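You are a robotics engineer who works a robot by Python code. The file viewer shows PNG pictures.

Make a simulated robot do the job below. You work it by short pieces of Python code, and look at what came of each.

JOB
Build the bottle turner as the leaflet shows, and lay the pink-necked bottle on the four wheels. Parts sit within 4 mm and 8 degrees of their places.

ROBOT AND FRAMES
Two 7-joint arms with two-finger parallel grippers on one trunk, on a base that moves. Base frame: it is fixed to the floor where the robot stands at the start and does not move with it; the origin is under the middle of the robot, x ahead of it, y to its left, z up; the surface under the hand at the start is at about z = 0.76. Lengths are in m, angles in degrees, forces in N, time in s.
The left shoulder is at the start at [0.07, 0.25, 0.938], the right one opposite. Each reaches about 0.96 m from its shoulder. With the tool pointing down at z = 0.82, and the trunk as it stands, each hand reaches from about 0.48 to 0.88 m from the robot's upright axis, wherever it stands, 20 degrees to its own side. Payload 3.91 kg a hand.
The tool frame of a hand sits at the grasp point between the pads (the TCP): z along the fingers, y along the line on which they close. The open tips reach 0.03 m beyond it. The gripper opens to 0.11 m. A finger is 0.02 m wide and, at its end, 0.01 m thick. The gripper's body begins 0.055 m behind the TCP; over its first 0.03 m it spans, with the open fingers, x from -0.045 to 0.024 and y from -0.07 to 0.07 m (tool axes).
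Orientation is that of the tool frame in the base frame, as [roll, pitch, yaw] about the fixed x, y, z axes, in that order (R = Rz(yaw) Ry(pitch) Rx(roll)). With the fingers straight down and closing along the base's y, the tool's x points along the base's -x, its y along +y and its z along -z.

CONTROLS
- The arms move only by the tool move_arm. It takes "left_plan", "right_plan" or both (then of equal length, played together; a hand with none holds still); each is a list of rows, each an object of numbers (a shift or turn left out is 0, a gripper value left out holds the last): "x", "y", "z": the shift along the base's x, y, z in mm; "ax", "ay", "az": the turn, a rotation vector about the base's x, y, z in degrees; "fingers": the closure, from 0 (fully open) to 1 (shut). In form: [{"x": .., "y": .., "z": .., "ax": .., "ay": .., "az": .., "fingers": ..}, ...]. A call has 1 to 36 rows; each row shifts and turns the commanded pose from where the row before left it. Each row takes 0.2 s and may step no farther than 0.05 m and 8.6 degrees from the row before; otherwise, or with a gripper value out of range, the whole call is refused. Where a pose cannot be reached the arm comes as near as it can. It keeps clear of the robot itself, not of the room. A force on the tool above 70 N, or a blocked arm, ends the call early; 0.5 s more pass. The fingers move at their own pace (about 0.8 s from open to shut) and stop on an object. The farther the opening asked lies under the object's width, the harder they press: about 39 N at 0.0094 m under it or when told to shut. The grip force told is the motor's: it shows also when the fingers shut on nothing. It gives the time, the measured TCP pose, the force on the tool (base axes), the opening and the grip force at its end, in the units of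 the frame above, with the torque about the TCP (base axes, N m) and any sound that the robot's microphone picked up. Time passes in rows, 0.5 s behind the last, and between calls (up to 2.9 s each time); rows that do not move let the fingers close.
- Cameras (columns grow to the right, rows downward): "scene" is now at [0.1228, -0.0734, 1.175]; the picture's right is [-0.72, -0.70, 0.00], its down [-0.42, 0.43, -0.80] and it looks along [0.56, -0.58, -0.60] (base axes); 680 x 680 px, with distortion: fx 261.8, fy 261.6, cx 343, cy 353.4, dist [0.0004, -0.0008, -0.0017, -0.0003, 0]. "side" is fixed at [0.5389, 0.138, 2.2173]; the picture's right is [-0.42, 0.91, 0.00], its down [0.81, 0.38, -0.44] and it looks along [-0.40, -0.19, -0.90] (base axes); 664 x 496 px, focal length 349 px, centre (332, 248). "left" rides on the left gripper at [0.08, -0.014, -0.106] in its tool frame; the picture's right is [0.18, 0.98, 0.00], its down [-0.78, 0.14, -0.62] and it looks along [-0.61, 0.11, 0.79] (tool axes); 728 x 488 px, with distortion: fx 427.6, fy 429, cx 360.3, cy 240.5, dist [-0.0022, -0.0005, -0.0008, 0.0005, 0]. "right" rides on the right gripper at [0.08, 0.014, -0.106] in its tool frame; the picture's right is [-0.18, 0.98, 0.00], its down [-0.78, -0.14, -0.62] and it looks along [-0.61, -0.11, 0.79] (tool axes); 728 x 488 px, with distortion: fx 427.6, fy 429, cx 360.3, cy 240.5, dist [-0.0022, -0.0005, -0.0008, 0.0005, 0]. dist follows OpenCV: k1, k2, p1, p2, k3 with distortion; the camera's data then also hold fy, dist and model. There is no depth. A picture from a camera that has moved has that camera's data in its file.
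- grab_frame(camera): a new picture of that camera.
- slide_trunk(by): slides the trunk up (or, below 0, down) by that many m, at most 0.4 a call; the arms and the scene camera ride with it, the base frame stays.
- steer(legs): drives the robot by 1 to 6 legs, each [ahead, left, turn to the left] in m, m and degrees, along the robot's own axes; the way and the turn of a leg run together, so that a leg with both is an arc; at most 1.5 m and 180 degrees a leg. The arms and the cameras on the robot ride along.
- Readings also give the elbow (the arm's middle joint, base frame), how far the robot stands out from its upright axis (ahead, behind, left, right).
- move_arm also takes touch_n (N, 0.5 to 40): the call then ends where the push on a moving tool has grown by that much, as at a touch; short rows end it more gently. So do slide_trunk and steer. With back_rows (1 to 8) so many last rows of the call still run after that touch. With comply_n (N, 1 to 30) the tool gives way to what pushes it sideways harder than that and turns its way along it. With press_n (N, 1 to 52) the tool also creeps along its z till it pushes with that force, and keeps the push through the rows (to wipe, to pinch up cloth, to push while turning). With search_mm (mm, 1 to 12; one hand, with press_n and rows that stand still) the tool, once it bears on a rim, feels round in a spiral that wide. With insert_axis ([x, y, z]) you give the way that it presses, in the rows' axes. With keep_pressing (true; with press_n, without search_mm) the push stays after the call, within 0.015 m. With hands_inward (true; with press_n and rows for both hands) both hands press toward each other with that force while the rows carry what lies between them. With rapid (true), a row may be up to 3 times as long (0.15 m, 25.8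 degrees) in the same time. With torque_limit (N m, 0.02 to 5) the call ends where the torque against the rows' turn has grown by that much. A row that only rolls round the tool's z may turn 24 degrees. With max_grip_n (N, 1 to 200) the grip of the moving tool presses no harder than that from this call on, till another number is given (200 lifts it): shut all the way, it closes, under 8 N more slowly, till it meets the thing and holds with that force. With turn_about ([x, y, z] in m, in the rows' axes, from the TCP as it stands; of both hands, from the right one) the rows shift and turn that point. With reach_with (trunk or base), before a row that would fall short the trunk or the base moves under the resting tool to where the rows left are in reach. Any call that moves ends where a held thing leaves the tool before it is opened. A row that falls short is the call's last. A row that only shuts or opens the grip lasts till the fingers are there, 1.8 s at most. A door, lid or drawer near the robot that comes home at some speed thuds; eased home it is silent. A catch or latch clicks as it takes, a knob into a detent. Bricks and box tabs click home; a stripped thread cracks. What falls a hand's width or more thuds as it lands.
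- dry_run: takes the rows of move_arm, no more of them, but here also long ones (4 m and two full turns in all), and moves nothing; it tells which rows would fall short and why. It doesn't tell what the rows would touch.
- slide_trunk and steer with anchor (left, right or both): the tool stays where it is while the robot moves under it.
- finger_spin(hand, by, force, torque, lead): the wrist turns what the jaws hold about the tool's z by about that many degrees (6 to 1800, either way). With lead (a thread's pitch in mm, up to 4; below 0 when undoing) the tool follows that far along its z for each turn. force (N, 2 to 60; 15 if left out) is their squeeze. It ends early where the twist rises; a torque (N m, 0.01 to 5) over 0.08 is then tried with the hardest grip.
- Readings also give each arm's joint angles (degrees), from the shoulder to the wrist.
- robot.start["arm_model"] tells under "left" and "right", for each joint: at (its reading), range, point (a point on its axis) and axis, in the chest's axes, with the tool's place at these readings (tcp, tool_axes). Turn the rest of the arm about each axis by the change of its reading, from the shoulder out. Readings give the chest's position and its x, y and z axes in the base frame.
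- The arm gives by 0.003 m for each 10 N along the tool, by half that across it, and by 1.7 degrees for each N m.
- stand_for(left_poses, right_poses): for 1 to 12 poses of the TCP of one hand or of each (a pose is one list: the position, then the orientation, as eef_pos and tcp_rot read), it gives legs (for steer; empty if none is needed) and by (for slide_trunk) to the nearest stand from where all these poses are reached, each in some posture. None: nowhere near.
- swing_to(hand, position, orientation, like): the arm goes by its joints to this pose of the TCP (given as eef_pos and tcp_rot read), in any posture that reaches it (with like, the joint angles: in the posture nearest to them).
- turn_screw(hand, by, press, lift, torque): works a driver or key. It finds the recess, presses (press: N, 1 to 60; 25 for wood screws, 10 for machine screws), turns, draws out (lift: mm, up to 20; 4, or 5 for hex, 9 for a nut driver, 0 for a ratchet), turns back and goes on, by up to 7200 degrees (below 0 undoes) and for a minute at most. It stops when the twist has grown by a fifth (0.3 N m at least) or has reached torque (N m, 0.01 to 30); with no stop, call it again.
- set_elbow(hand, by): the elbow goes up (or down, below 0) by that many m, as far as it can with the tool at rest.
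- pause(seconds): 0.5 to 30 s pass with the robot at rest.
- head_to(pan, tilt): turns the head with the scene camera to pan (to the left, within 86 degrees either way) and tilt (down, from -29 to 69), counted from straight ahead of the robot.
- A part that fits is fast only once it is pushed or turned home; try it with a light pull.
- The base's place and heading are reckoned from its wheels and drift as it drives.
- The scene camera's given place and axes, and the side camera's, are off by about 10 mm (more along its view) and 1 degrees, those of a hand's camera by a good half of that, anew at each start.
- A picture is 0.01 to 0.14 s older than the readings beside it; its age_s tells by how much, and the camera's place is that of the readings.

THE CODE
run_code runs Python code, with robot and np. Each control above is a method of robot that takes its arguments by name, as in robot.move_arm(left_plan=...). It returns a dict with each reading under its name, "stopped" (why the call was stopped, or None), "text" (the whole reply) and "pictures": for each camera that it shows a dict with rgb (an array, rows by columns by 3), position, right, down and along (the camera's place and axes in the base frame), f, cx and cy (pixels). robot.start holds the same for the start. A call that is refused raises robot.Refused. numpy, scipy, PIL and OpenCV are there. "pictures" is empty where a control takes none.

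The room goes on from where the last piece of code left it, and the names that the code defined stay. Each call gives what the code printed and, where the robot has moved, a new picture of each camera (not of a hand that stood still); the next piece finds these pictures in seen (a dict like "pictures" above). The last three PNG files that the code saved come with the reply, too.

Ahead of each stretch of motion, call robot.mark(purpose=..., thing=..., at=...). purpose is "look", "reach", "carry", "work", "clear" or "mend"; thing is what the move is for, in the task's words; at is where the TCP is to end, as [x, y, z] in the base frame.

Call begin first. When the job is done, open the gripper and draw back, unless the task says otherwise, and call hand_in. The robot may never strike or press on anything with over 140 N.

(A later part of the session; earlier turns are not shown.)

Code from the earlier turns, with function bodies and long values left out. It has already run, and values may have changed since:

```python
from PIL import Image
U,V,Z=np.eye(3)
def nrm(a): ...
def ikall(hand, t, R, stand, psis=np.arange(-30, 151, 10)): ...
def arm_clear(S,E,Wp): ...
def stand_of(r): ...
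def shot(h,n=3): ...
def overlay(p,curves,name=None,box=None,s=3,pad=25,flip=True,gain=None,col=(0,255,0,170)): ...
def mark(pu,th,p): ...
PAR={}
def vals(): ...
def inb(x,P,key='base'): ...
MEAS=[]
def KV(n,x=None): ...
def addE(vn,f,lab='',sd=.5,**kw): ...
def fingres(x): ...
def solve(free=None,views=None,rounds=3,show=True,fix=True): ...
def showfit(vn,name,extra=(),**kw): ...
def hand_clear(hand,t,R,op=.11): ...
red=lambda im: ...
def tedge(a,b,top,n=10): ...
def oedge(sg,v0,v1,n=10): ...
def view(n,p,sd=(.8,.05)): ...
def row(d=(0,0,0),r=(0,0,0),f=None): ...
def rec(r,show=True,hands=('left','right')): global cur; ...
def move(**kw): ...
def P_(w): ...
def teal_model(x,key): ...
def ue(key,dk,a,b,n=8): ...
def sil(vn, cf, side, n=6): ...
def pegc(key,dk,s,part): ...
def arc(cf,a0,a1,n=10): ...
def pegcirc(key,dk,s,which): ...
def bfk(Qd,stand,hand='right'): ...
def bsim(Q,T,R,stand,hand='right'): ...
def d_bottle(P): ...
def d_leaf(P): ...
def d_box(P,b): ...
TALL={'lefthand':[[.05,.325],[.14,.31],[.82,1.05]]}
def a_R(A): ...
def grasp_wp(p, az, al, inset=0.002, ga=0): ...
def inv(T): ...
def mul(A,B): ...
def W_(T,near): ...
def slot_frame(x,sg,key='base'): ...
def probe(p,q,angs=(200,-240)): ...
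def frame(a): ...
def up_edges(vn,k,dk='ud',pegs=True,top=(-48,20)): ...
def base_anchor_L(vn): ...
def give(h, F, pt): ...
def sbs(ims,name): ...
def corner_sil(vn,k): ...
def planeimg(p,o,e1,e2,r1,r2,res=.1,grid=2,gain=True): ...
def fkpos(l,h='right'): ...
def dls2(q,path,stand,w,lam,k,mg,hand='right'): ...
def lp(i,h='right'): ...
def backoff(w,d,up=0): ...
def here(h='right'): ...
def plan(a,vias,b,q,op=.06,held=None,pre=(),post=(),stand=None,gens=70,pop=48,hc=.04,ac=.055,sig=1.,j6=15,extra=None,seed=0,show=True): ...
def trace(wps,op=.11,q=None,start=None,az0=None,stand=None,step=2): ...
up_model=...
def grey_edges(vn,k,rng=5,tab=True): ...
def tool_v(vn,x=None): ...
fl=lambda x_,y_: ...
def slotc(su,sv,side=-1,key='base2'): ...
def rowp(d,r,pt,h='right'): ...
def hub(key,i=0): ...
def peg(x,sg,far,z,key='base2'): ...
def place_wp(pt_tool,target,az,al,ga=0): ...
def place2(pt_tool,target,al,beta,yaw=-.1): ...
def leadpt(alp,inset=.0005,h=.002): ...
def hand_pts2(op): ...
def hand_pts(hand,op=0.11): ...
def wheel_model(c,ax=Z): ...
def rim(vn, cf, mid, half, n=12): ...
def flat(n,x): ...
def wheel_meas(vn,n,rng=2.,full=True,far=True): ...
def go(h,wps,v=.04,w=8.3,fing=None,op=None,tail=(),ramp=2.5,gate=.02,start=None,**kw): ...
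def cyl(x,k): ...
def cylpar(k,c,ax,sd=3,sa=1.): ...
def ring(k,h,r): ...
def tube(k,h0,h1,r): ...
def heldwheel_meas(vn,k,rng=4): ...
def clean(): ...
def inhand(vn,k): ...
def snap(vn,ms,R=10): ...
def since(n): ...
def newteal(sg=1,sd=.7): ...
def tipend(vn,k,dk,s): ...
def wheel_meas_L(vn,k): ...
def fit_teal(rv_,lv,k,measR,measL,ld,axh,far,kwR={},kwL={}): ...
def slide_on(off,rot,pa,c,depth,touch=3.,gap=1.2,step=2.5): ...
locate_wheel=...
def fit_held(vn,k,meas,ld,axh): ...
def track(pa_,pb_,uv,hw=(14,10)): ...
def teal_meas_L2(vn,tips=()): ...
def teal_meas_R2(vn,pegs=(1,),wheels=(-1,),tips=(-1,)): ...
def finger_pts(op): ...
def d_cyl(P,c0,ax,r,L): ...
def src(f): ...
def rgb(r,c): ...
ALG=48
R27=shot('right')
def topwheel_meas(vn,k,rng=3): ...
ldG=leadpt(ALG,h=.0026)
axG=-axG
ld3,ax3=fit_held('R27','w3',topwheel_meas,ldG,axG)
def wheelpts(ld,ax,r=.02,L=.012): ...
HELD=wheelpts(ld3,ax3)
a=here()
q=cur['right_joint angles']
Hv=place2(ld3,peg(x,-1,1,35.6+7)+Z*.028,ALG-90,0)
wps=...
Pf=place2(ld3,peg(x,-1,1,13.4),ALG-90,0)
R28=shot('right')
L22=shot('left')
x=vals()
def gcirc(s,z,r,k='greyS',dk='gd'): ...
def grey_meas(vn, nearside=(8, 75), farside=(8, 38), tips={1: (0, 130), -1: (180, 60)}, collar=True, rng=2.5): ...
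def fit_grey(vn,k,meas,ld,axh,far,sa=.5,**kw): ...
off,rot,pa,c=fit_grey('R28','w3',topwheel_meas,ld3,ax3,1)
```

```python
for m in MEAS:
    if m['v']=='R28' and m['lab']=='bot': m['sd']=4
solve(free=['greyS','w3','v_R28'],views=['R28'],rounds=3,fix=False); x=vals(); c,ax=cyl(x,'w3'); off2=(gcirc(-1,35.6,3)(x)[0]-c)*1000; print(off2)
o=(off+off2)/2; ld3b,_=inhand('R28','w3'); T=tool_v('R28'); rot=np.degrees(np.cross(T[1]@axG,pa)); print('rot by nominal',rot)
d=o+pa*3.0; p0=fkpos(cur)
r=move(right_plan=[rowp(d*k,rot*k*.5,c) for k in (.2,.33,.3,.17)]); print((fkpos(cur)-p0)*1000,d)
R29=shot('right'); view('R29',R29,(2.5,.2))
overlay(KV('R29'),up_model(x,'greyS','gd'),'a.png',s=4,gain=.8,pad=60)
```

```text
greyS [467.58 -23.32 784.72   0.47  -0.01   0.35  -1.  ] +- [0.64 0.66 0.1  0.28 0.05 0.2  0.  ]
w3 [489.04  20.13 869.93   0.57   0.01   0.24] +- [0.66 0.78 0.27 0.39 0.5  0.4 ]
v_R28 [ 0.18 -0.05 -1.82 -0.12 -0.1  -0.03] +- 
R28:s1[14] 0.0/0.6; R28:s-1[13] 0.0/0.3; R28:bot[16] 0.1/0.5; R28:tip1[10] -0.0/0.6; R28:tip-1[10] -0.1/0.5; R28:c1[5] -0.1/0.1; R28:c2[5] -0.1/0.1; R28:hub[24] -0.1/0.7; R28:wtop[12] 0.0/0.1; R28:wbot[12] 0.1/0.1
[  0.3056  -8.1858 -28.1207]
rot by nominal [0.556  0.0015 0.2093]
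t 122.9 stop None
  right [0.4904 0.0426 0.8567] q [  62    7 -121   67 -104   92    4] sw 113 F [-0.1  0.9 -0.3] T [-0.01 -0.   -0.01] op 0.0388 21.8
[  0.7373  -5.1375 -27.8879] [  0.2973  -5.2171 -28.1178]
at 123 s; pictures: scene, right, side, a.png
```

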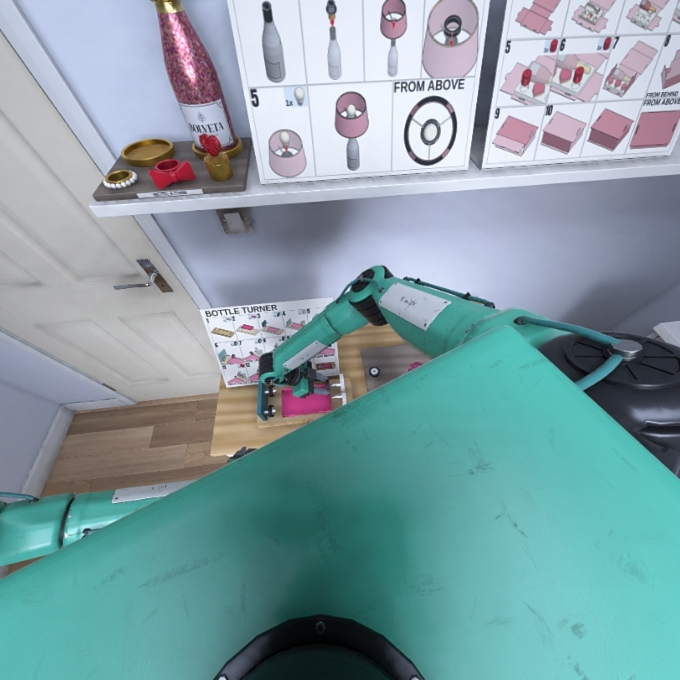

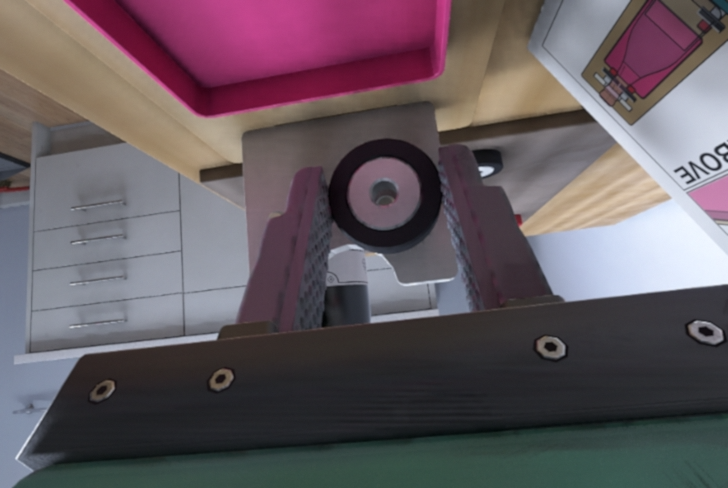

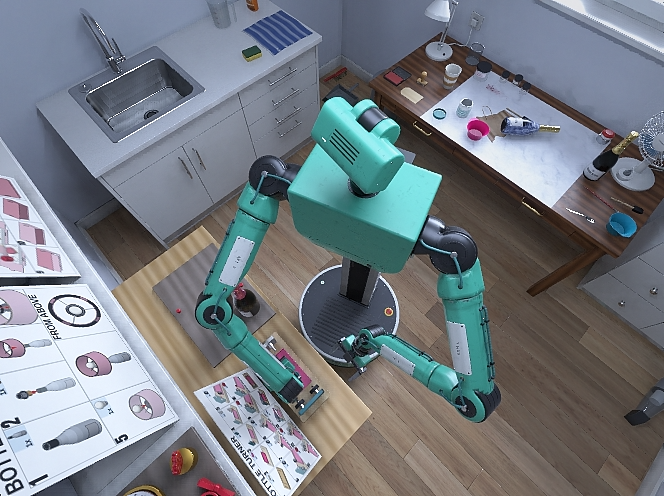

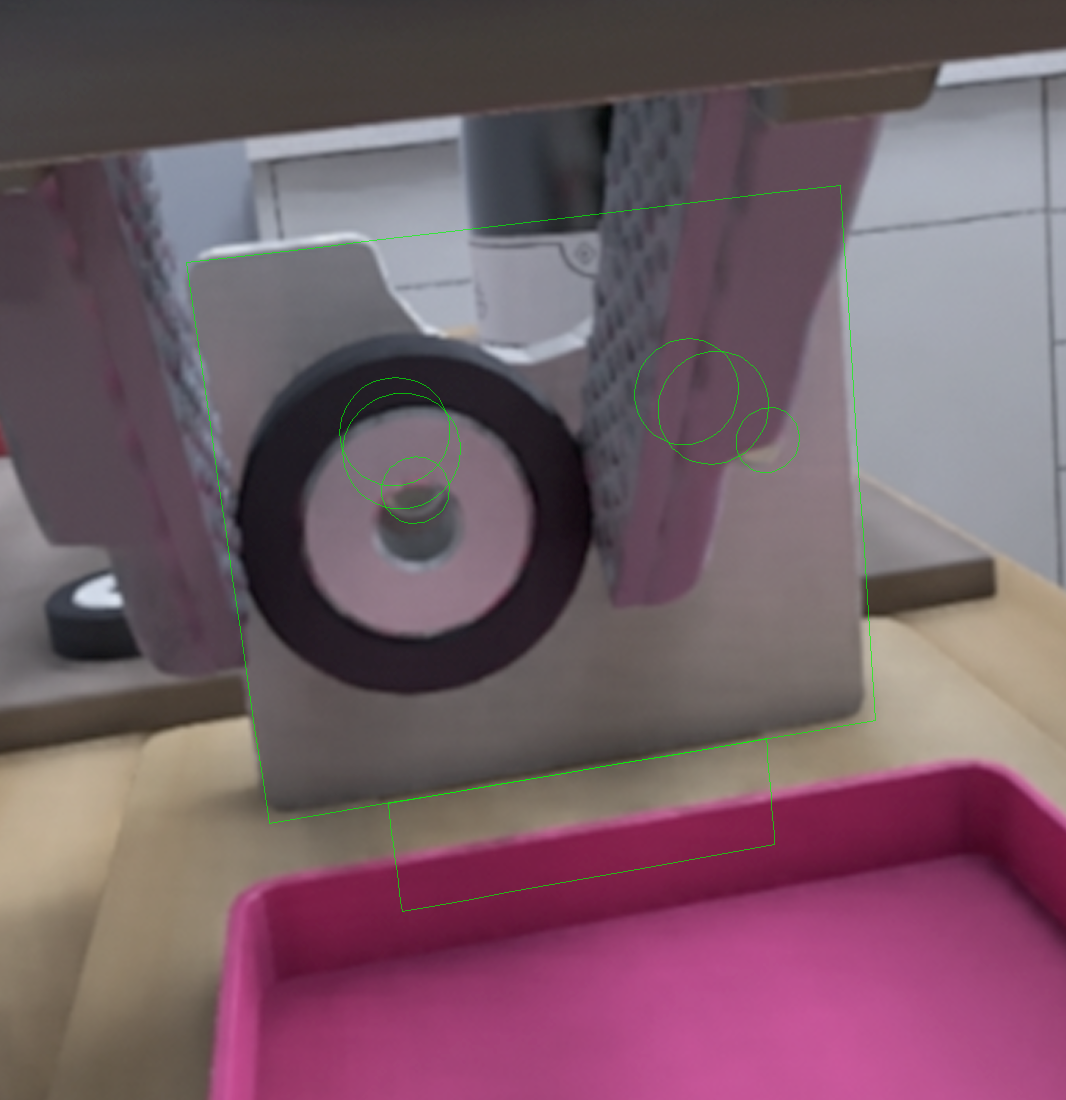

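```python
def grey_meas(vn,nearside=(8,66),farside=((5,20),(62,78)),tips={1:40},collar=False,top=(-42,-24),rng=2.5):
    k='greyS'; n=len(MEAS)
    for s,rgs in ((1,[nearside] if nearside else []),(-1,farside)):
        for rg in rgs: addE(vn,ue(k,'gd',lambda d,s=s,rg=rg:[s*d[0],rg[0],0],lambda d,s=s,rg=rg:[s*d[0],rg[1],0],max(4,int((rg[1]-rg[0])/3))),'s%d'%s,rng=rng)
    addE(vn,ue(k,'gd',lambda d:[-28,0,0],lambda d:[28,0,0],12),'bot',rng=rng,sd=1.)
    if top: addE(vn,ue(k,'gd',lambda d:[top[0],d[1],0],lambda d:[top[1],d[1],0],7),'top',rng=1.5)
    for s,h in tips.items(): addE(vn,rim(vn,gcirc(s,35.6,3),180+(35 if s>0 and h<60 else 0)*TIPS,h,6),'tip%d'%s,rng=2,thr=2)
    if collar: addE(vn,rim(vn,gcirc(1,13.4,8),180-65,25,5),'c1',rng=rng,thr=2); addE(vn,rim(vn,gcirc(1,13.4,8),180+65,25,5),'c2',rng=rng,thr=2)
    return since(n)
x=vals(); TIPS=1
if rim('R29',gcirc(1,35.6,3),215,1,3)(x)[1,2]>rim('R29',gcirc(1,35.6,3),145,1,3)(x)[1,2]: TIPS=-1
TIPS*=2
off,rot,pa,c=fit_grey('R29','w3',topwheel_meas,ld3b,axG,1)
```

```text
greyS [467.45 -23.4  784.72   0.26  -0.01   0.88  -1.  ] +- [0.64 0.66 0.1  0.26 0.05 0.3  0.  ]
w3 [489.47  13.96 841.1    0.54   0.     0.24] +- [0.66 0.76 0.22 0.39 0.5  0.39]
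v_R29 [-0.43 -0.44 -0.38 -0.07 -0.14 -0.04] +- 
R29:s1[19] 0.1/0.4; R29:s-1[5] -0.6/0.3; R29:s-1[4] 0.7/1.6; R29:bot[12] -0.4/0.2; R29:top[7] 0.2/0.1; R29:tip1[5] -0.1/0.8; R29:hub[24] -0.1/0.7; R29:wtop[12] -0.0/0.1; R29:wbot[12] 0.2/0.3
TIP - PART [-0.589  -1.6849  0.5822] turn [-0.23   -0.0052  0.3599] peg axis [-0.0154  0.9999  0.0046] in hand (array([-0.0102, -0.    ,  0.032 ]), array([ 0.7362, -0.0067, -0.6768]))
at 123 s; pictures: a.png
```

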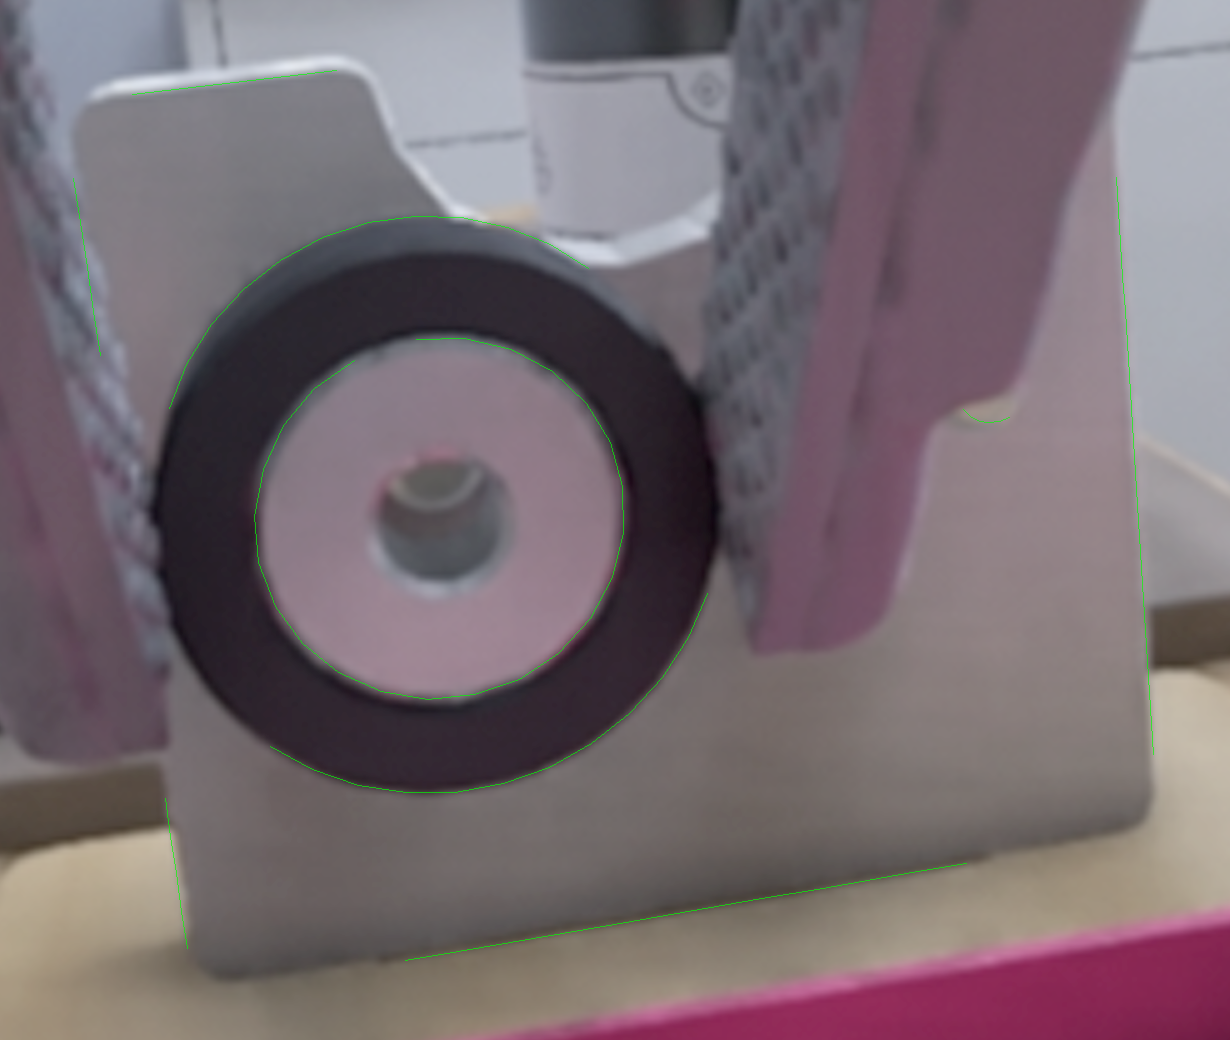

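```python
clean(); PAR['greyS'][0][5]=.3; newteal(-1)
grey_meas('R28',nearside=(8,75),farside=((5,38),),tips={1:130,-1:60},collar=True,top=None)
grey_meas('R29',farside=((5,18),),tips={1:40,-1:50}); topwheel_meas('R29','w3')
solve(free=['greyS','w3','v_R28','v_R29'],views=['R28','R29'],rounds=4,fix=False); x=vals(); c,ax=cyl(x,'w3'); off=(gcirc(-1,35.6,3)(x)[0]-c)*1000; pa=frame(x['greyS'])[1][:,2]; print(off,pa,ax)
full=lambda vn,cf: rim(vn,cf,0,180,40)(vals())
i1=overlay(KV('R29'),[full('R29',gcirc(-1,35.6,3)),full('R29',ring('w3',0.5,4.25)),full('R29',ring('w3',11.2,4.25))],s=14,pad=8,gain=.7)
i2=overlay(KV('R29'),[full('R29',gcirc(-1,35.6,3)),full('R29',ring('w3',0.5,4.25)),full('R29',ring('w3',11.2,4.25))],s=14,pad=8,gain=.7,col=(0,0,0,0)); sbs([i1,i2],'a.png')
```

```text
greyS [467.38 -23.55 784.72   0.26  -0.     0.65  -1.  ] +- [0.62 0.64 0.1  0.17 0.05 0.18 0.  ]
w3 [489.35  13.48 841.22   0.56   0.     0.32] +- [0.64 0.76 0.21 0.39 0.5  0.4 ]
v_R28 [-0.84 -0.25 -1.74 -0.18  0.14 -0.05] +- 
v_R29 [-0.17  0.24  0.07  0.1  -0.27  0.03] +- 
R28:s1[22] -0.0/0.7; R28:s-1[11] 0.0/0.3; R28:bot[12] -0.1/0.2; R28:tip1[6] 0.0/0.9; R28:tip-1[6] 0.1/0.6; R28:c1[5] -0.1/0.1; R28:c2[5] -0.0/0.2; R29:s1[19] 0.1/0.4; R29:s-1[4] -0.6/0.4; R29:bot[12] -0.3/0.2; R29:top[7] 0.4/0.1; R29:tip1[6] 0.2/0.8; R29:tip-1[5] -0.9/0.4; R29:hub[24] -0.1/0.8; R29:wtop[12] 0.0/0.1; R29:wbot[12] 0.2/0.2
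[-0.3936 -1.4477  0.46  ] [-0.0114  0.9999  0.0046] [-0.0106  0.9999  0.0088]
at 123 s; pictures: a.png
```

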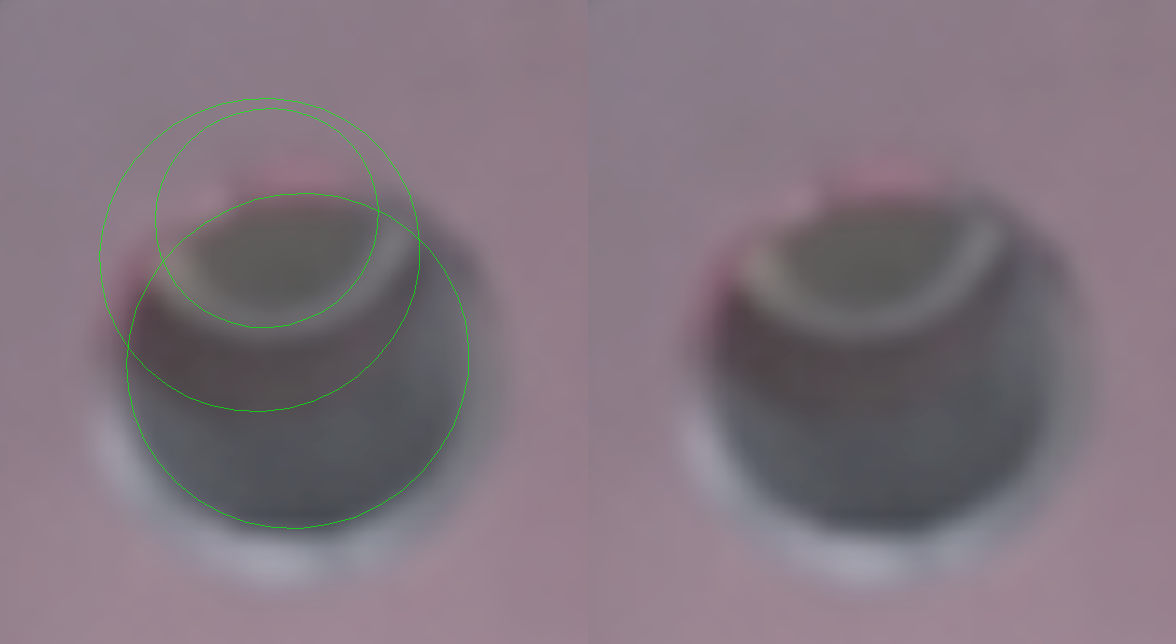

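```python
pa=nrm([-.007,1,.004]); r=slide_on(np.array([-.35,-1.6,.2]),np.zeros(3),pa,c,22.7)
R30=shot('right'); view('R30',R30,(2.5,.2))
Image.fromarray(R30['rgb']).rotate(180).crop((200,150,560,430)).resize((1260,980),Image.LANCZOS).save('b.png')
```

```text
t 126.0 stop None
  right [0.4896 0.0197 0.8584] q [  63   10 -122   70 -105   91    5] sw 113 F [-0.8  0.7  1.1] T [-0.03  0.01 -0.03] op 0.0388 22.2
moved [  0.1164 -23.1987   0.2208] asked [ -0.1911 -24.2993   0.1092]
at 126 s; pictures: scene, right, side, b.png
```

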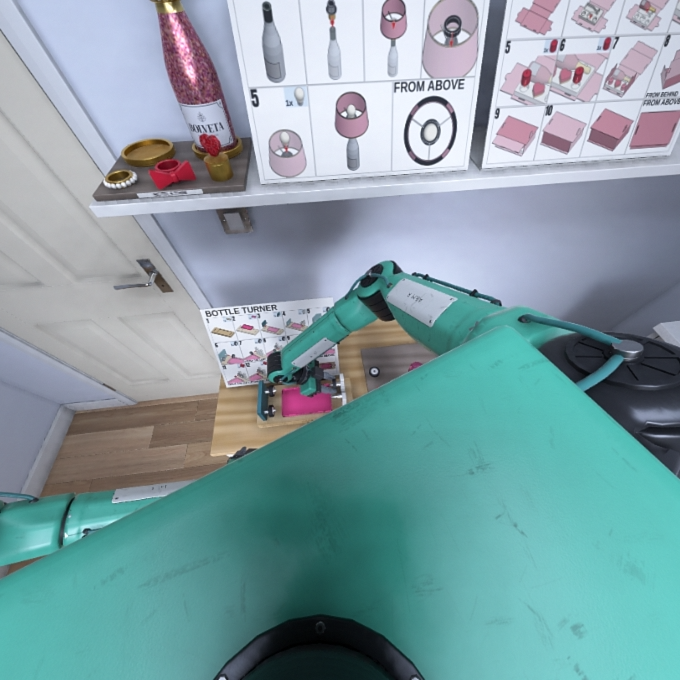

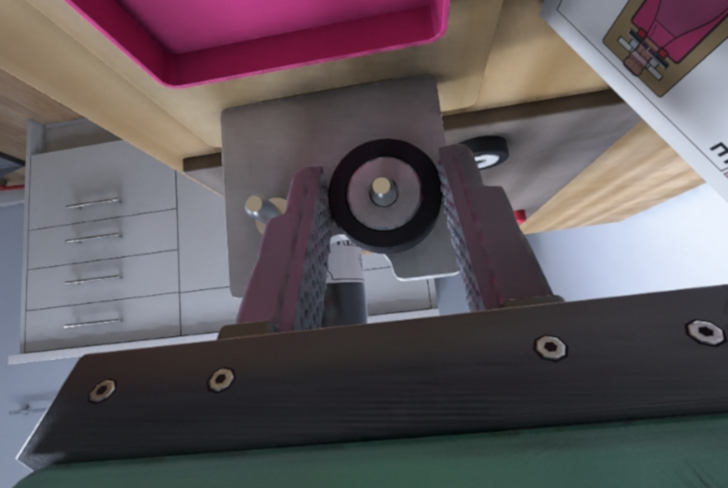

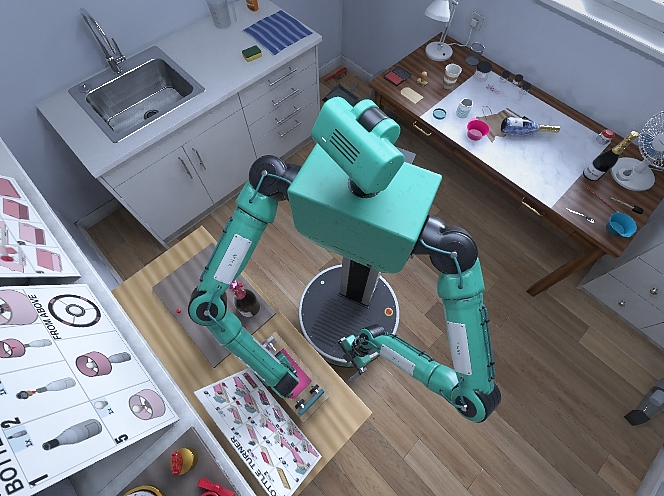

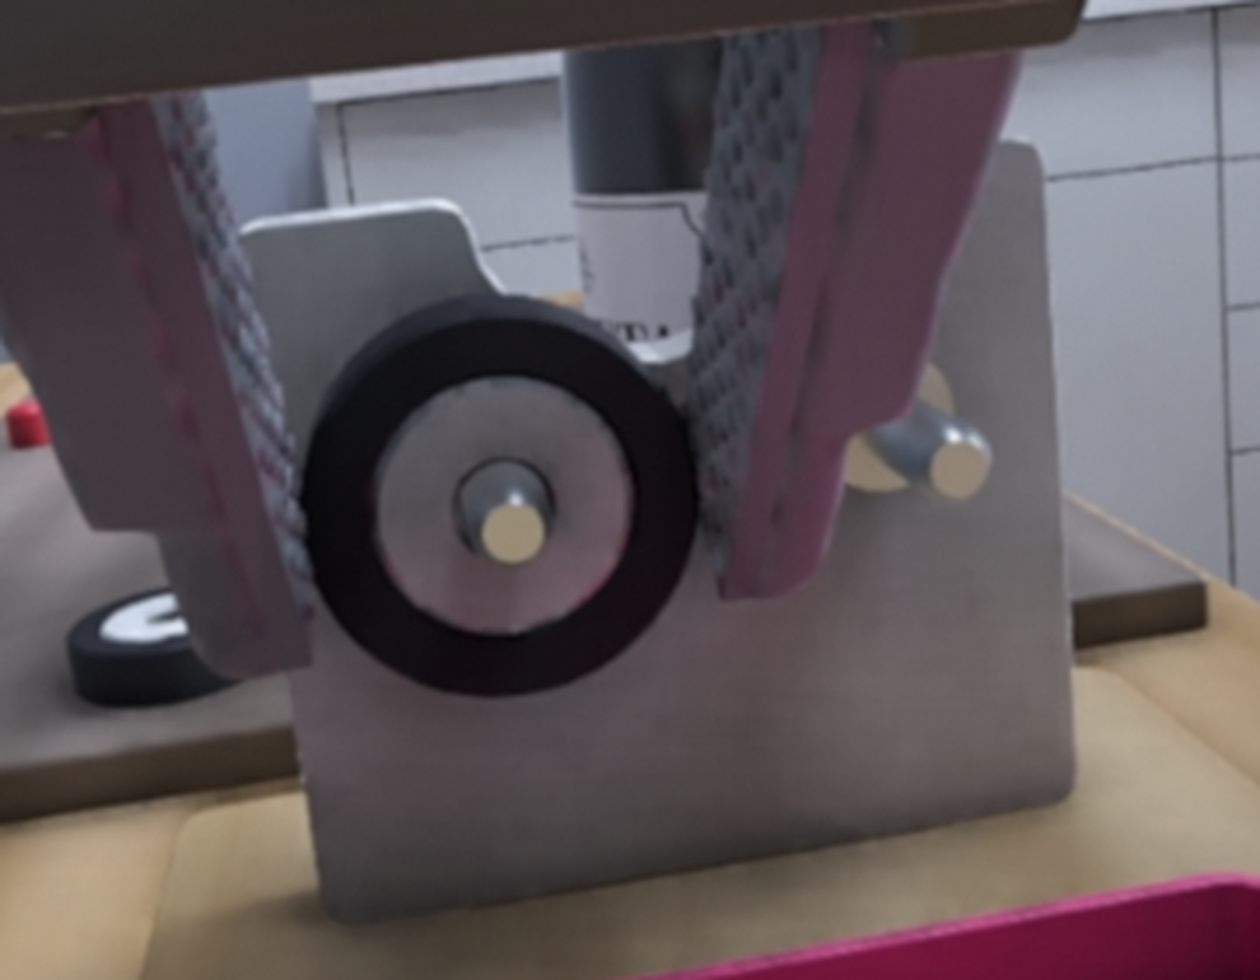

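```python
off,rot,pa,c=fit_grey('R30','w3',topwheel_meas,ld3b,axG,1,nearside=(8,78),farside=((5,26),),tips={1:130,-1:130},collar=False)
```

```text
greyS [467.37 -23.58 784.72   0.65  -0.01   0.41  -1.  ] +- [0.63 0.66 0.1  0.23 0.05 0.2  0.  ]
w3 [489.3   -8.6  841.81   0.46   0.     0.13] +- [0.65 0.75 0.19 0.39 0.5  0.38]
v_R30 [-0.63 -0.31  0.19 -0.11  0.02 -0.2 ] +- 
R30:s1[23] 0.0/0.5; R30:s-1[7] -0.4/0.4; R30:bot[12] -0.5/0.1; R30:top[7] 0.3/0.1; R30:tip1[6] -0.2/0.6; R30:tip-1[6] 0.4/0.4; R30:hub[24] -0.2/0.6; R30:wtop[12] 0.2/0.1; R30:wbot[11] 0.3/0.2
TIP - PART [-0.2087 20.1293  0.1191] turn [0.2459 0.0006 0.1037] peg axis [-0.0071  0.9999  0.0114] in hand (array([-0.01  , -0.0001,  0.0317]), array([ 0.7367, -0.0015, -0.6762]))
at 126 s; pictures: a.png
```

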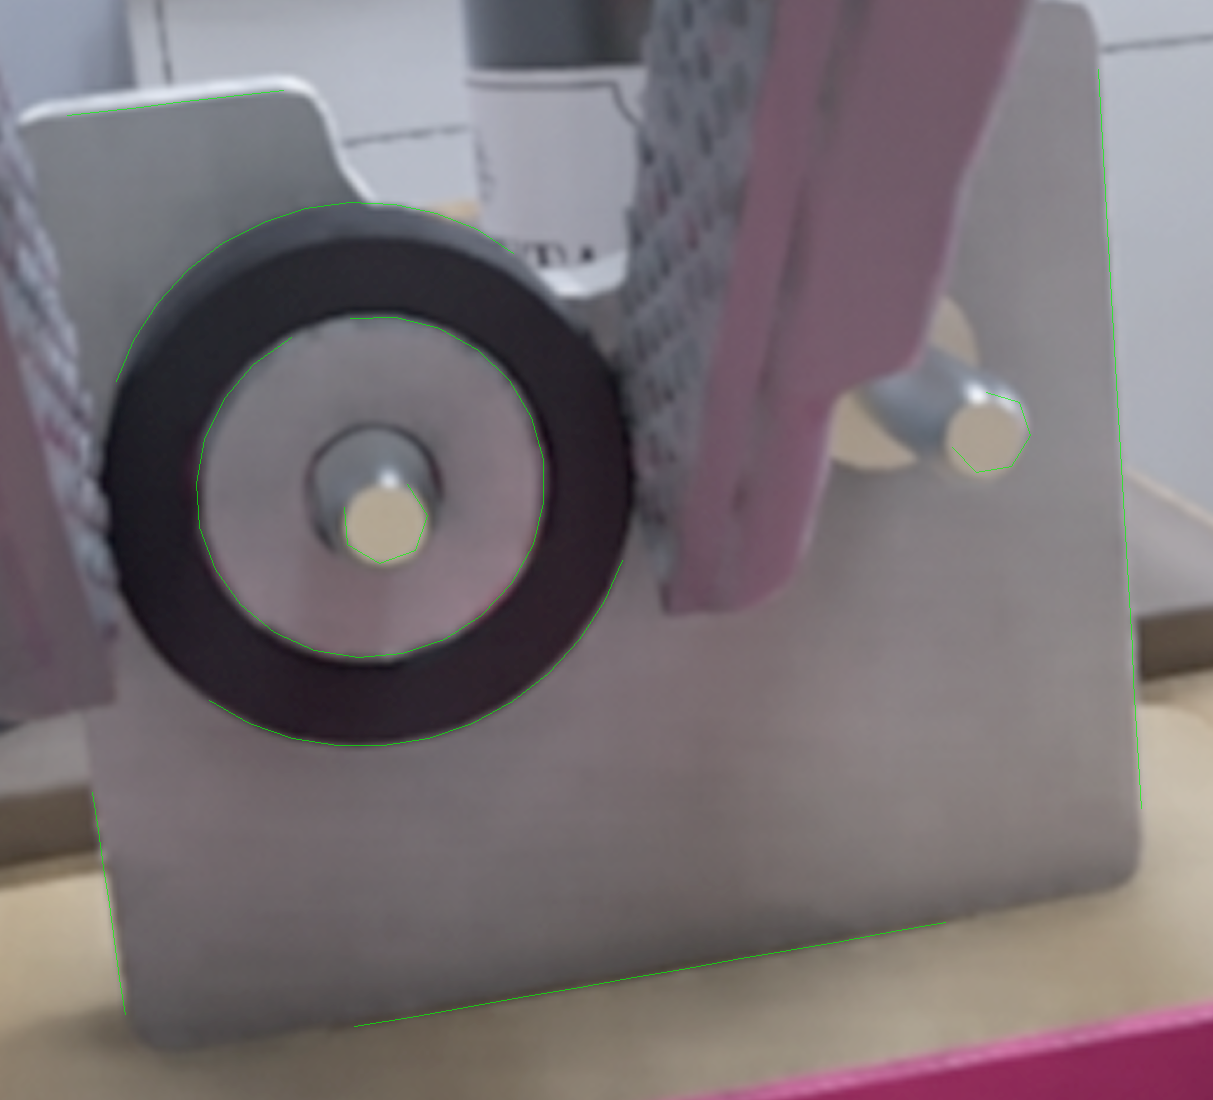

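```python
x=vals(); sd_=stand_of(cur)
for alp,be,hh in [(48,50,.003),(48,46,.004),(45,46,.003),(52,50,.004),(56,52,.004),(48,-46,.003),(55,-42,.003)]:
    ld=leadpt(alp,h=hh); Pp=place2(ld,peg(x,-1,-1,13.4),alp-90,be); t,R=P_(Pp)
    gaps=[d_cyl(finger_pts(op)@R.T+t,peg(x,-1,1,13.4),V,.02,.012).min()*1000 for op in (.04,.046)]
    Ph=hand_pts('right',.046)@R.T+t
    print(alp,be,hh,Pp.round(3),'gap',np.round(gaps,1),'leaf %.3f'%d_leaf(Ph).min(),{k:round(float(d_box(Ph,TALL[k]).min()),3) for k in ('teal','tealp','lefthand')},'flat %.3f'%(Ph[:,2].min()-.795))
    for ps_,qq,S_,E_,W2_ in ikall('right',t,R,sd_,psis=[100,110,120,130]):
        if qq[5]>0: print('     ',ps_,qq.round(),'%.3f'%arm_clear(S_,E_,W2_),W2_.round(2),'leafW %.3f'%(d_leaf(W2_[None])[0]))
```

```text
48 50 0.003 [  0.458   0.02    0.852 -90.1   -42.    -50.   ] gap [1.9 1.9] leaf 0.035 {'teal': 0.043, 'tealp': 0.01, 'lefthand': 0.126} flat 0.010
      100 [  52.    5. -107.   42.  -87.  109.  -44.] 0.031 [0.57 0.15 0.94] leafW 0.089
      110 [  55.    4. -117.   42.  -78.  105.  -45.] 0.031 [0.57 0.15 0.94] leafW 0.089
      120 [  58.    2. -126.   42.  -69.  101.  -46.] 0.031 [0.57 0.15 0.94] leafW 0.089
      130 [  60.   -0. -136.   42.  -60.   98.  -47.] 0.031 [0.57 0.15 0.94] leafW 0.089
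48 46 0.004 [  0.457   0.021   0.853 -90.1   -42.    -46.   ] gap [1.6 1.6] leaf 0.042 {'teal': 0.042, 'tealp': 0.011, 'lefthand': 0.12} flat 0.011
      100 [  52.    6. -107.   47.  -88.  107.  -39.] 0.042 [0.56 0.15 0.95] leafW 0.100
      110 [  56.    5. -117.   47.  -79.  102.  -40.] 0.042 [0.56 0.15 0.95] leafW 0.100
      120 [  59.    3. -126.   47.  -70.   99.  -41.] 0.042 [0.56 0.15 0.95] leafW 0.100
      130 [  62.    1. -136.   47.  -61.   95.  -43.] 0.042 [0.56 0.15 0.95] leafW 0.100
45 46 0.003 [  0.456   0.021   0.852 -90.1   -45.    -46.   ] gap [2. 2.] leaf 0.043 {'teal': 0.042, 'tealp': 0.009, 'lefthand': 0.117} flat 0.010
      100 [  52.    5. -108.   45.  -90.  108.  -40.] 0.044 [0.55 0.16 0.95] leafW 0.102
      110 [  55.    4. -117.   45.  -81.  105.  -41.] 0.044 [0.55 0.16 0.95] leafW 0.102
      120 [  58.    2. -127.   45.  -72.  101.  -41.] 0.044 [0.55 0.16 0.95] leafW 0.102
      130 [  61.   -1. -136.   45.  -63.   97.  -43.] 0.044 [0.55 0.16 0.95] leafW 0.102
52 50 0.004 [  0.46    0.02    0.853 -90.1   -38.    -50.   ] gap [1.7 1.7] leaf 0.034 {'teal': 0.045, 'tealp': 0.016, 'lefthand': 0.13} flat 0.011
      100 [  52.    7. -106.   45.  -84.  106.  -43.] 0.028 [0.57 0.14 0.95] leafW 0.086
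      110 [  56.    6. -116.   45.  -75.  102.  -44.] 0.028 [0.57 0.14 0.95] leafW 0.086
      120 [  59.    4. -126.   45.  -66.   98.  -45.] 0.028 [0.57 0.14 0.95] leafW 0.086
      130 [  62.    2. -135.   45.  -57.   95.  -47.] 0.028 [0.57 0.14 0.95] leafW 0.086
56 52 0.004 [  0.461   0.019   0.854 -90.1   -34.    -52.   ] gap [1.1 1.1] leaf 0.029 {'teal': 0.05, 'tealp': 0.023, 'lefthand': 0.138} flat 0.011
      100 [  52.    8. -106.   45.  -81.  105.  -44.] 0.019 [0.59 0.12 0.95] leafW 0.077
      110 [  56.    7. -116.   45.  -72.  101.  -45.] 0.019 [0.59 0.12 0.95] leafW 0.077
      120 [  59.    5. -125.   45.  -63.   97.  -47.] 0.019 [0.59 0.12 0.95] leafW 0.077
      130 [  62.    3. -135.   45.  -54.   94.  -49.] 0.019 [0.59 0.12 0.95] leafW 0.077
48 -46 0.003 [  0.434   0.02    0.853 -90.1   -42.     46.   ] gap [2.7 2.7] leaf 0.122 {'teal': 0.043, 'tealp': 0.032, 'lefthand': -0.011} flat 0.011
      100 [  49.    7. -118.   77. -143.  113.   45.] 0.060 [0.33 0.15 0.95] leafW 0.296
      110 [  54.    4. -127.   77. -134.  109.   50.] 0.098 [0.33 0.15 0.95] leafW 0.296
      120 [  59.   -0. -135.   77. -125.  104.   55.] 0.136 [0.33 0.15 0.95] leafW 0.296
      130 [  63.   -5. -143.   77. -117.   99.   58.] 0.144 [0.33 0.15 0.95] leafW 0.296
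55 -42 0.003 [  0.433   0.018   0.856 -90.1   -35.     42.   ] gap [3.  2.8] leaf 0.121 {'teal': 0.053, 'tealp': 0.051, 'lefthand': -0.009} flat 0.014
      100 [  50.   11. -118.   84. -146.  109.   44.] 0.061 [0.33 0.13 0.97] leafW 0.309
      110 [  56.    7. -127.   84. -137.  105.   49.] 0.098 [0.33 0.13 0.97] leafW 0.309
      120 [  61.    3. -135.   84. -129.   99.   54.] 0.133 [0.33 0.13 0.97] leafW 0.309
      130 [  65.   -2. -143.   84. -121.   94.   58.] 0.124 [0.33 0.13 0.97] leafW 0.309
at 126 s; pictures: none, as the robot has not moved
```

```python
T=tool_v('R30'); a=W_(T,-90); a[1]-=.002
for op in (.048,.052,.056): print(op,d_cyl(finger_pts(op)@T[1].T+a[:3],gcirc(1,13.4,4)(x)[0],V,.004,.0222).min()*1000)
TALL['greyp']=[[0.426,0.510],[-0.022,0.014],[0.7,0.862]]
HELD=None
G=grasp_wp(flat('W2',x)+Z*.004,-80,ALG,inset=.0005); H=backoff(G,.02,.03)
for az in (-90,-80,-70):
    g_=grasp_wp(flat('W2',x)+Z*.004,az,ALG,inset=.0005); print(az,hand_clear('right',*P_(g_),.056),[(ps_,round(arm_clear(S_,E_,W2_),3)) for ps_,qq,S_,E_,W2_ in ikall('right',*P_(g_),sd_,psis=[90,100]) if qq[5]>0])
wps,qe=plan(a,[[.52,.0,.94,-85,0,0],[.56,-.12,.92,-80,25,0]],H,cur['right_joint angles'],op=.056,pre=[a+np.r_[0,.016,.012,0,0,0]],j6=20,gens=70)
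p=trace(wps,op=.056)
```

```text
0.048 5.819373644701105
0.052 3.8213230158674945
0.056 1.8246008372110454
-90 0.02964677244646105 [(90, np.float64(0.08)), (100, np.float64(0.08))]
-80 0.03815484808173106 [(90, np.float64(0.095)), (100, np.float64(0.099))]
-70 0.047914619890446486 [(90, np.float64(0.096)), (100, np.float64(0.101))]
len 15.4 bend 0.2 bottle 0.041 leaf 0.065 {} arm [0.067 0.06  0.065] err 0.000 dq 9 j3min -122
   end [  30.   59.  -79.   73.  -36.   41. -118.] sw 101
   end [  32.   59.  -82.   73.  -34.   40. -119.] sw 102
   end [  28.   59.  -76.   73.  -38.   42. -117.] sw 99
cost 15.7
[[  0.489   0.034   0.871 -89.784 -42.142  -0.132]
 [  0.512  -0.029   0.924 -85.779  -8.008  -4.84 ]
 [  0.548  -0.129   0.881 -81.088  26.538  -3.101]
 [  0.559  -0.186   0.844 -80.     48.      0.   ]]
r n=14   [  31   59  -80   73  -35   41 -119] sw 101 arm 0.061 hand 0.041@10 err 0.000
0 [0.49 0.03 0.87] [  63    9 -121   70 -104   92    5  113] 0.107
2 [0.5  0.01 0.91] [  68   20 -118   86 -106   84    5  110] 0.067
4 [ 0.51 -0.02  0.92] [  70   33 -116   96 -109   71   -1  108] 0.063
6 [ 0.52 -0.06  0.92] [  68   45 -114  101 -111   55  -11  106] 0.086
8 [ 0.54 -0.1   0.89] [  63   55 -112   96  -99   36  -35  108] 0.067
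10 [ 0.55 -0.15  0.87] [ 49  60 -99  87 -62  29 -82 106] 0.081
12 [ 0.56 -0.18  0.85] [  32   59  -82   75  -37   39 -115  102] 0.111
at 126 s; pictures: none, as the robot has not moved
```

```python
p0=fkpos(cur); r=move(right_plan=[row([.05,-1.2,0]),row([.05,-1.2,0])],touch_n=3.); print((fkpos(cur)-p0)*1000)
R31=shot('right'); view('R31',R31,(2.5,.2))
for uv in [(381,186),(254,205),(430,272),(170,75),(384,192)]: print(uv,track(R30,R31,uv,(9,9) if uv!=(384,192) else (45,45)))
mark('clear','wheel on the far grey axle',wps[0]); r=move(right_plan=[row(f=.555)])
mark('reach','fourth wheel',G); r=go('right',wps,fing={3:.49},op=.056)
R32=shot('right'); view('R32',R32,(2.5,.2)); locate_wheel('R32','W2'); print(tool_v('R32')[0],fkpos(cur))
Image.fromarray(R31['rgb']).rotate(180).crop((200,150,560,430)).resize((1260,980),Image.LANCZOS).save('b.png')
```

```text
t 127.2 stop stopped in row 2 (right hand): the force on the tool changed by as much as was asked; the commanded pose now lies on the row's line, as far along as the tool got
  right [0.4895 0.0191 0.8586] q [  63   10 -122   70 -105   91    5] sw 113 F [-0.3  1.4  1. ] T [ 0.    0.   -0.02] op 0.0388 21.9
  {'stopped in row 2 (right hand)': "the force on the tool changed by as much as was asked; the commanded pose now lies on the row's line, as far along as the tool got"}
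[-0.402  -0.5519 -0.0774]
(381, 186) (array([-0.1675,  0.3979]), 0.9900176593958842)
(254, 205) (array([-0.0766,  0.4215]), 0.9911685726530327)
(430, 272) (array([-0.3462, -0.3817]), 0.9912847928111029)
(170, 75) (array([-1.0333, -1.6595]), 0.9909114039763035)
(384, 192) (array([-0.1982,  0.1366]), 0.9718001081942614)
t 127.9 stop None
  right [0.4909 0.0186 0.8599] q [  63   10 -122   70 -105   91    5] sw 113 F [-0.1  0.2  0.6] T [0.02 0.02 0.01] op 0.0486 0.1
r n=14   [  31   59  -80   73  -35   41 -118] sw 101 arm 0.061 hand 0.040@10 err 0.000
t 131.8 stop None
  right [ 0.5586 -0.183   0.8461] q [  30   59  -78   73  -37   42 -117] sw 100 F [-0.1  0.3 -0.6] T [-0.03  0.02  0.  ] op 0.0559 0.1
  at [ 0.5584 -0.1843  0.8451] [-79.79  48.47  -0.29] off mm [-0.7  1.4  0.7]
v_R32 [-0.05 -0.76 -0.79  0.03  0.02  0.  ] +- 
R32:W2hub[16] 0.2/0.2; R32:W2top[12] -0.2/0.3; R32:W2bot[10] -0.6/0.6; R32:W2s[4] -0.1/0.0; R32:W2s[4] 0.8/0.2
[ 0.5585 -0.1836  0.846 ] [ 0.558  -0.1847  0.8488]
at 132 s; pictures: scene, right, side, a.png, b.png
```

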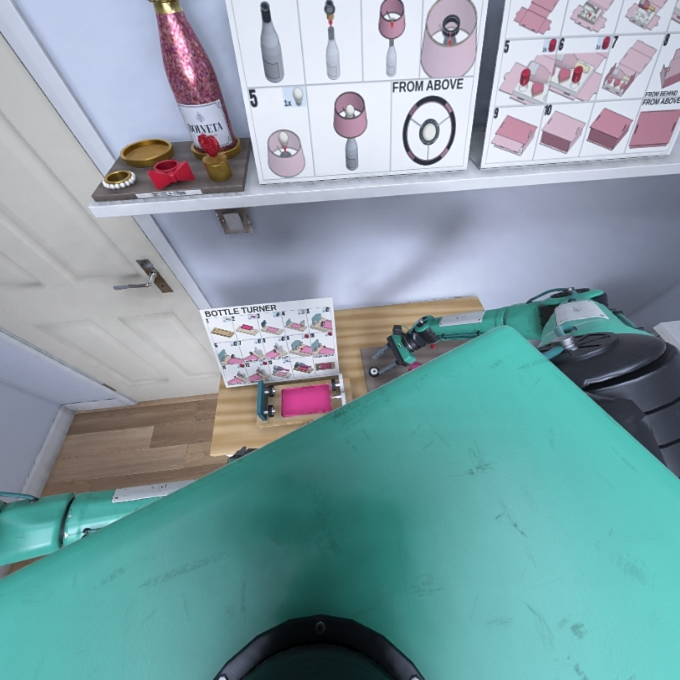

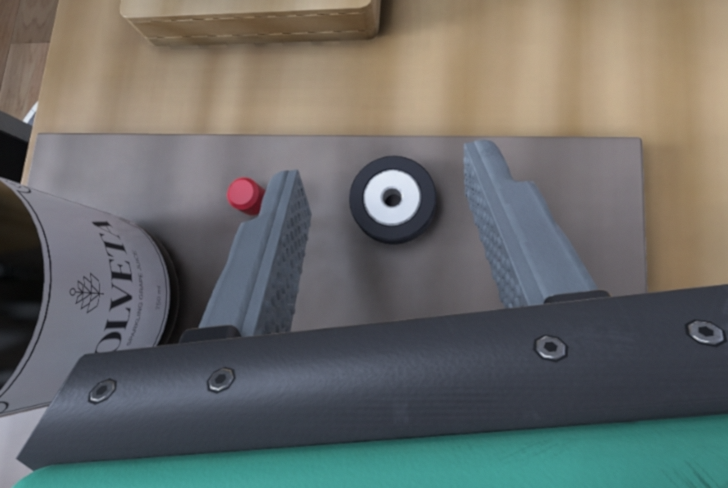

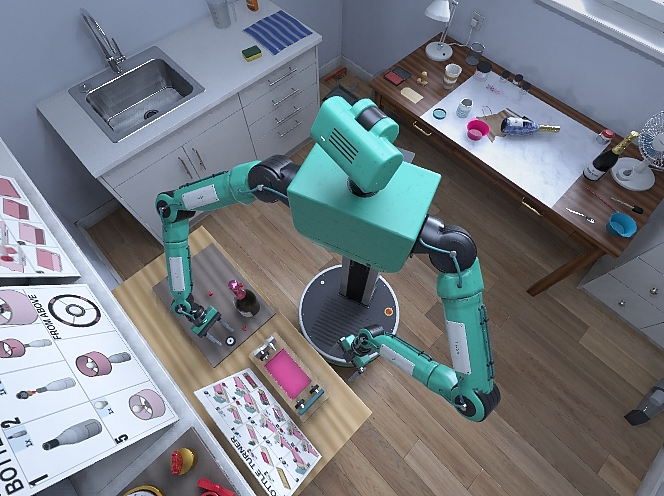

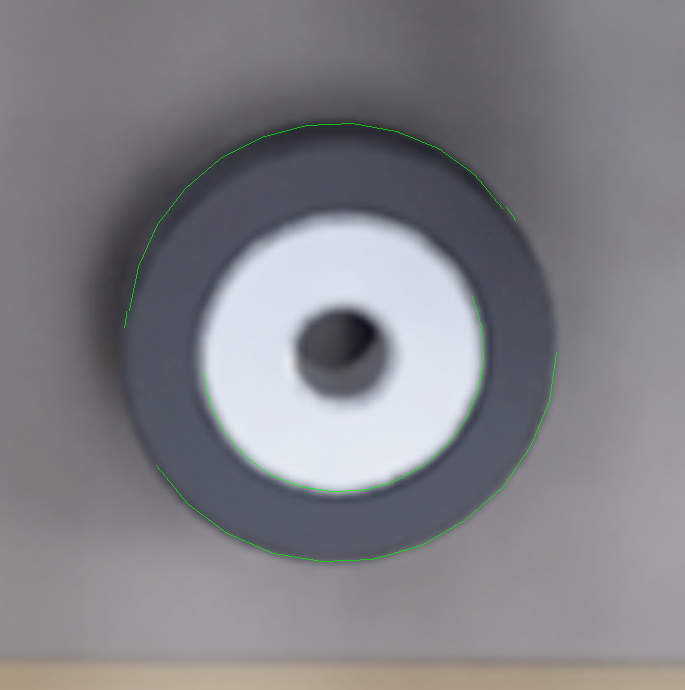

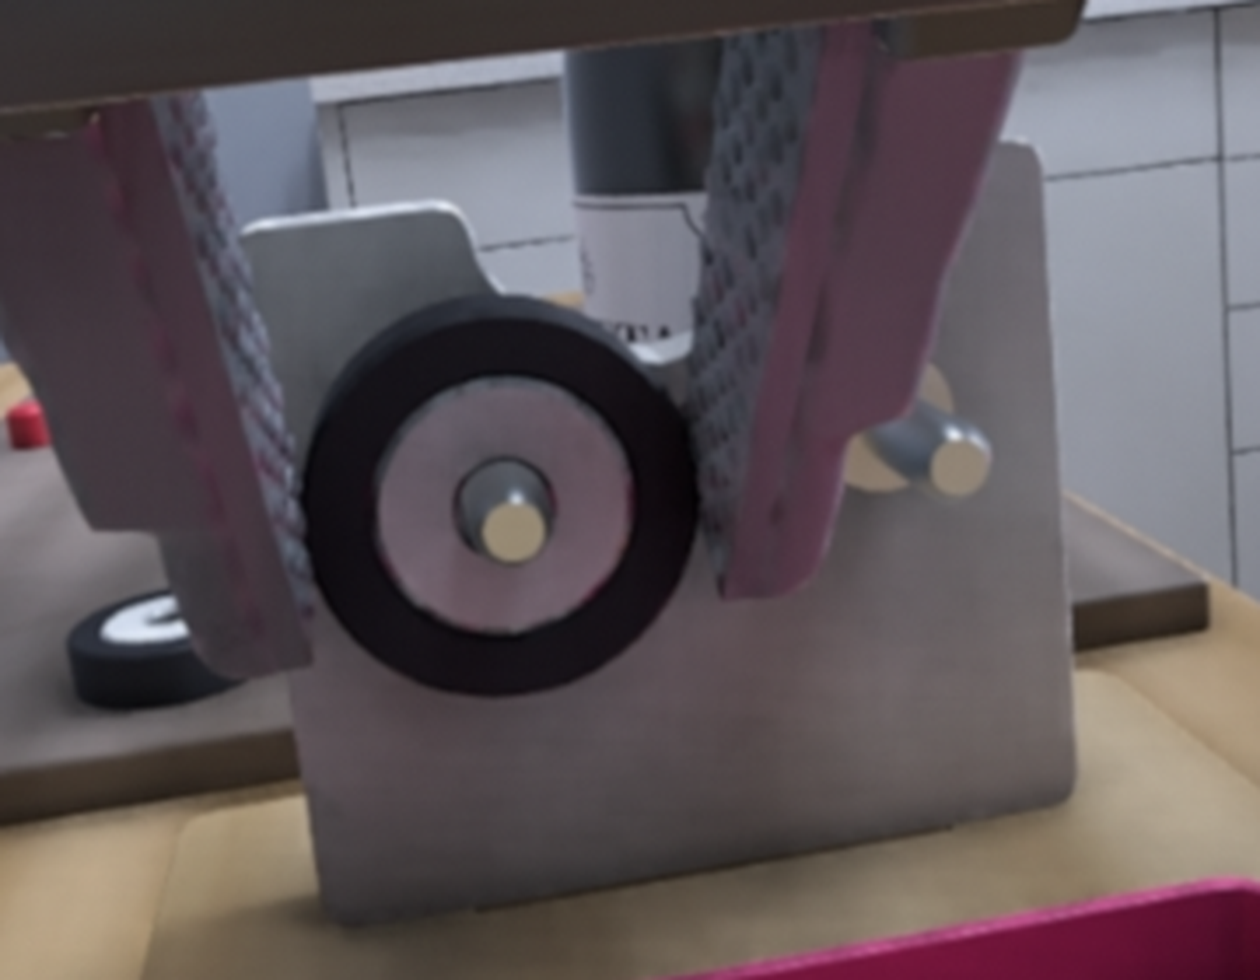

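```python
x=vals(); G=grasp_wp(flat('W2',x)+Z*.0042,-80,ALG,inset=.0003)
r=go('right',[G],v=.018,start=tool_v('R32'),tail=[dict(fingers=1.0)],max_grip_n=25)
R33=shot('right'); view('R33',R33,(2.5,.2))
ld4,ax4=fit_held('R33','w4',topwheel_meas,leadpt(ALG,h=.0042),axG)
print('corner above leading face',(np.array([-.0096,0,.0297])-ld4)@axG*1000)
HELD=wheelpts(ld4,axG); x=vals(); a=here(); q=cur['right_joint angles']
Hv=place2(ld4,gcirc(1,35.6+7,3)(x)[0]+Z*.030,ALG-90,0,yaw=.1); print(Hv)
wps,qe=plan(a,[[.55,-.12,.90,-80,25,0],[.50,-.02,.95,-85,-5,0]],Hv,q,op=.04,held=HELD,pre=[a+np.r_[0,0,.02,0,0,0]],j6=20,gens=80)
p=trace(wps,op=.04)
```

```text
r n=5    [  28   52  -77   65  -36   42 -121] sw 98 arm 0.098 hand 0.038@4 err 0.000
t 134.3 stop None
  right [ 0.5566 -0.1716  0.801 ] q [  28   52  -77   65  -37   42 -121] sw 98 F [-0.2 -0.2  0.4] T [0.   0.   0.01] op 0.0387 22.0
  at [ 0.5553 -0.1721  0.8009] [-79.87  48.03  -0.02] off mm [-1.1 -1.2 -0.3]
w4 [ 552.54 -157.79  770.83    0.12   -0.26   -0.  ] +- [0.09 0.13 0.36 0.35 0.35 0.4 ]
R33:hub[24] 0.2/0.8; R33:wtop[12] -0.0/0.1; R33:wbot[10] -0.2/1.3
in hand (array([-0.0127, -0.0002,  0.0309]), array([ 0.7423, -0.0049, -0.6701]))
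corner above leading face 3.110230442758033
[  0.4452   0.0483   0.8865 -89.9    -42.       0.    ]
len 16.5 bend 0.1 bottle 0.037 leaf 0.078 {'bottle': 0.001} arm [0.058 0.055 0.056] err 0.000 dq 9 j3min -119
   end [  63.    8. -119.   76. -104.   96.   11.] sw 109
   end [  58.   10. -111.   76. -111.  101.   10.] sw 100
   end [  68.    4. -129.   76.  -95.   88.   13.] sw 121
cost 18.8
[[  0.555  -0.172   0.821 -79.874  48.028  -0.025]
 [  0.556  -0.164   0.836 -79.474  47.272  -0.094]
 [  0.52   -0.057   0.935 -77.497  33.268  -0.163]
 [  0.445   0.048   0.887 -89.9   -42.      0.   ]]
r n=16   [  63    7 -120   76 -103   95   12] sw 110 arm 0.060 hand 0.037@0 err 0.000
0 [ 0.56 -0.17  0.82] [  28   54  -77   69  -37   41 -119   98] 0.102
2 [ 0.55 -0.13  0.88] [  38   60  -86   84  -48   33 -101  100] 0.082
4 [ 0.53 -0.08  0.93] [  56   59 -103   98  -73   26  -67  104] 0.060
6 [ 0.5  -0.02  0.93] [  67   50 -114  105 -112   36  -18  106] 0.073
8 [0.48 0.01 0.93] [  68   38 -114  105 -120   55    0  105] 0.073
10 [0.47 0.03 0.92] [  69   27 -116   99 -116   71    8  107] 0.064
12 [0.45 0.05 0.9 ] [  67   16 -118   89 -109   84   12  109] 0.078
14 [0.45 0.05 0.89] [  64    8 -120   78 -104   94   12  110] 0.104
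at 134 s; pictures: scene, right, side, c.png
```

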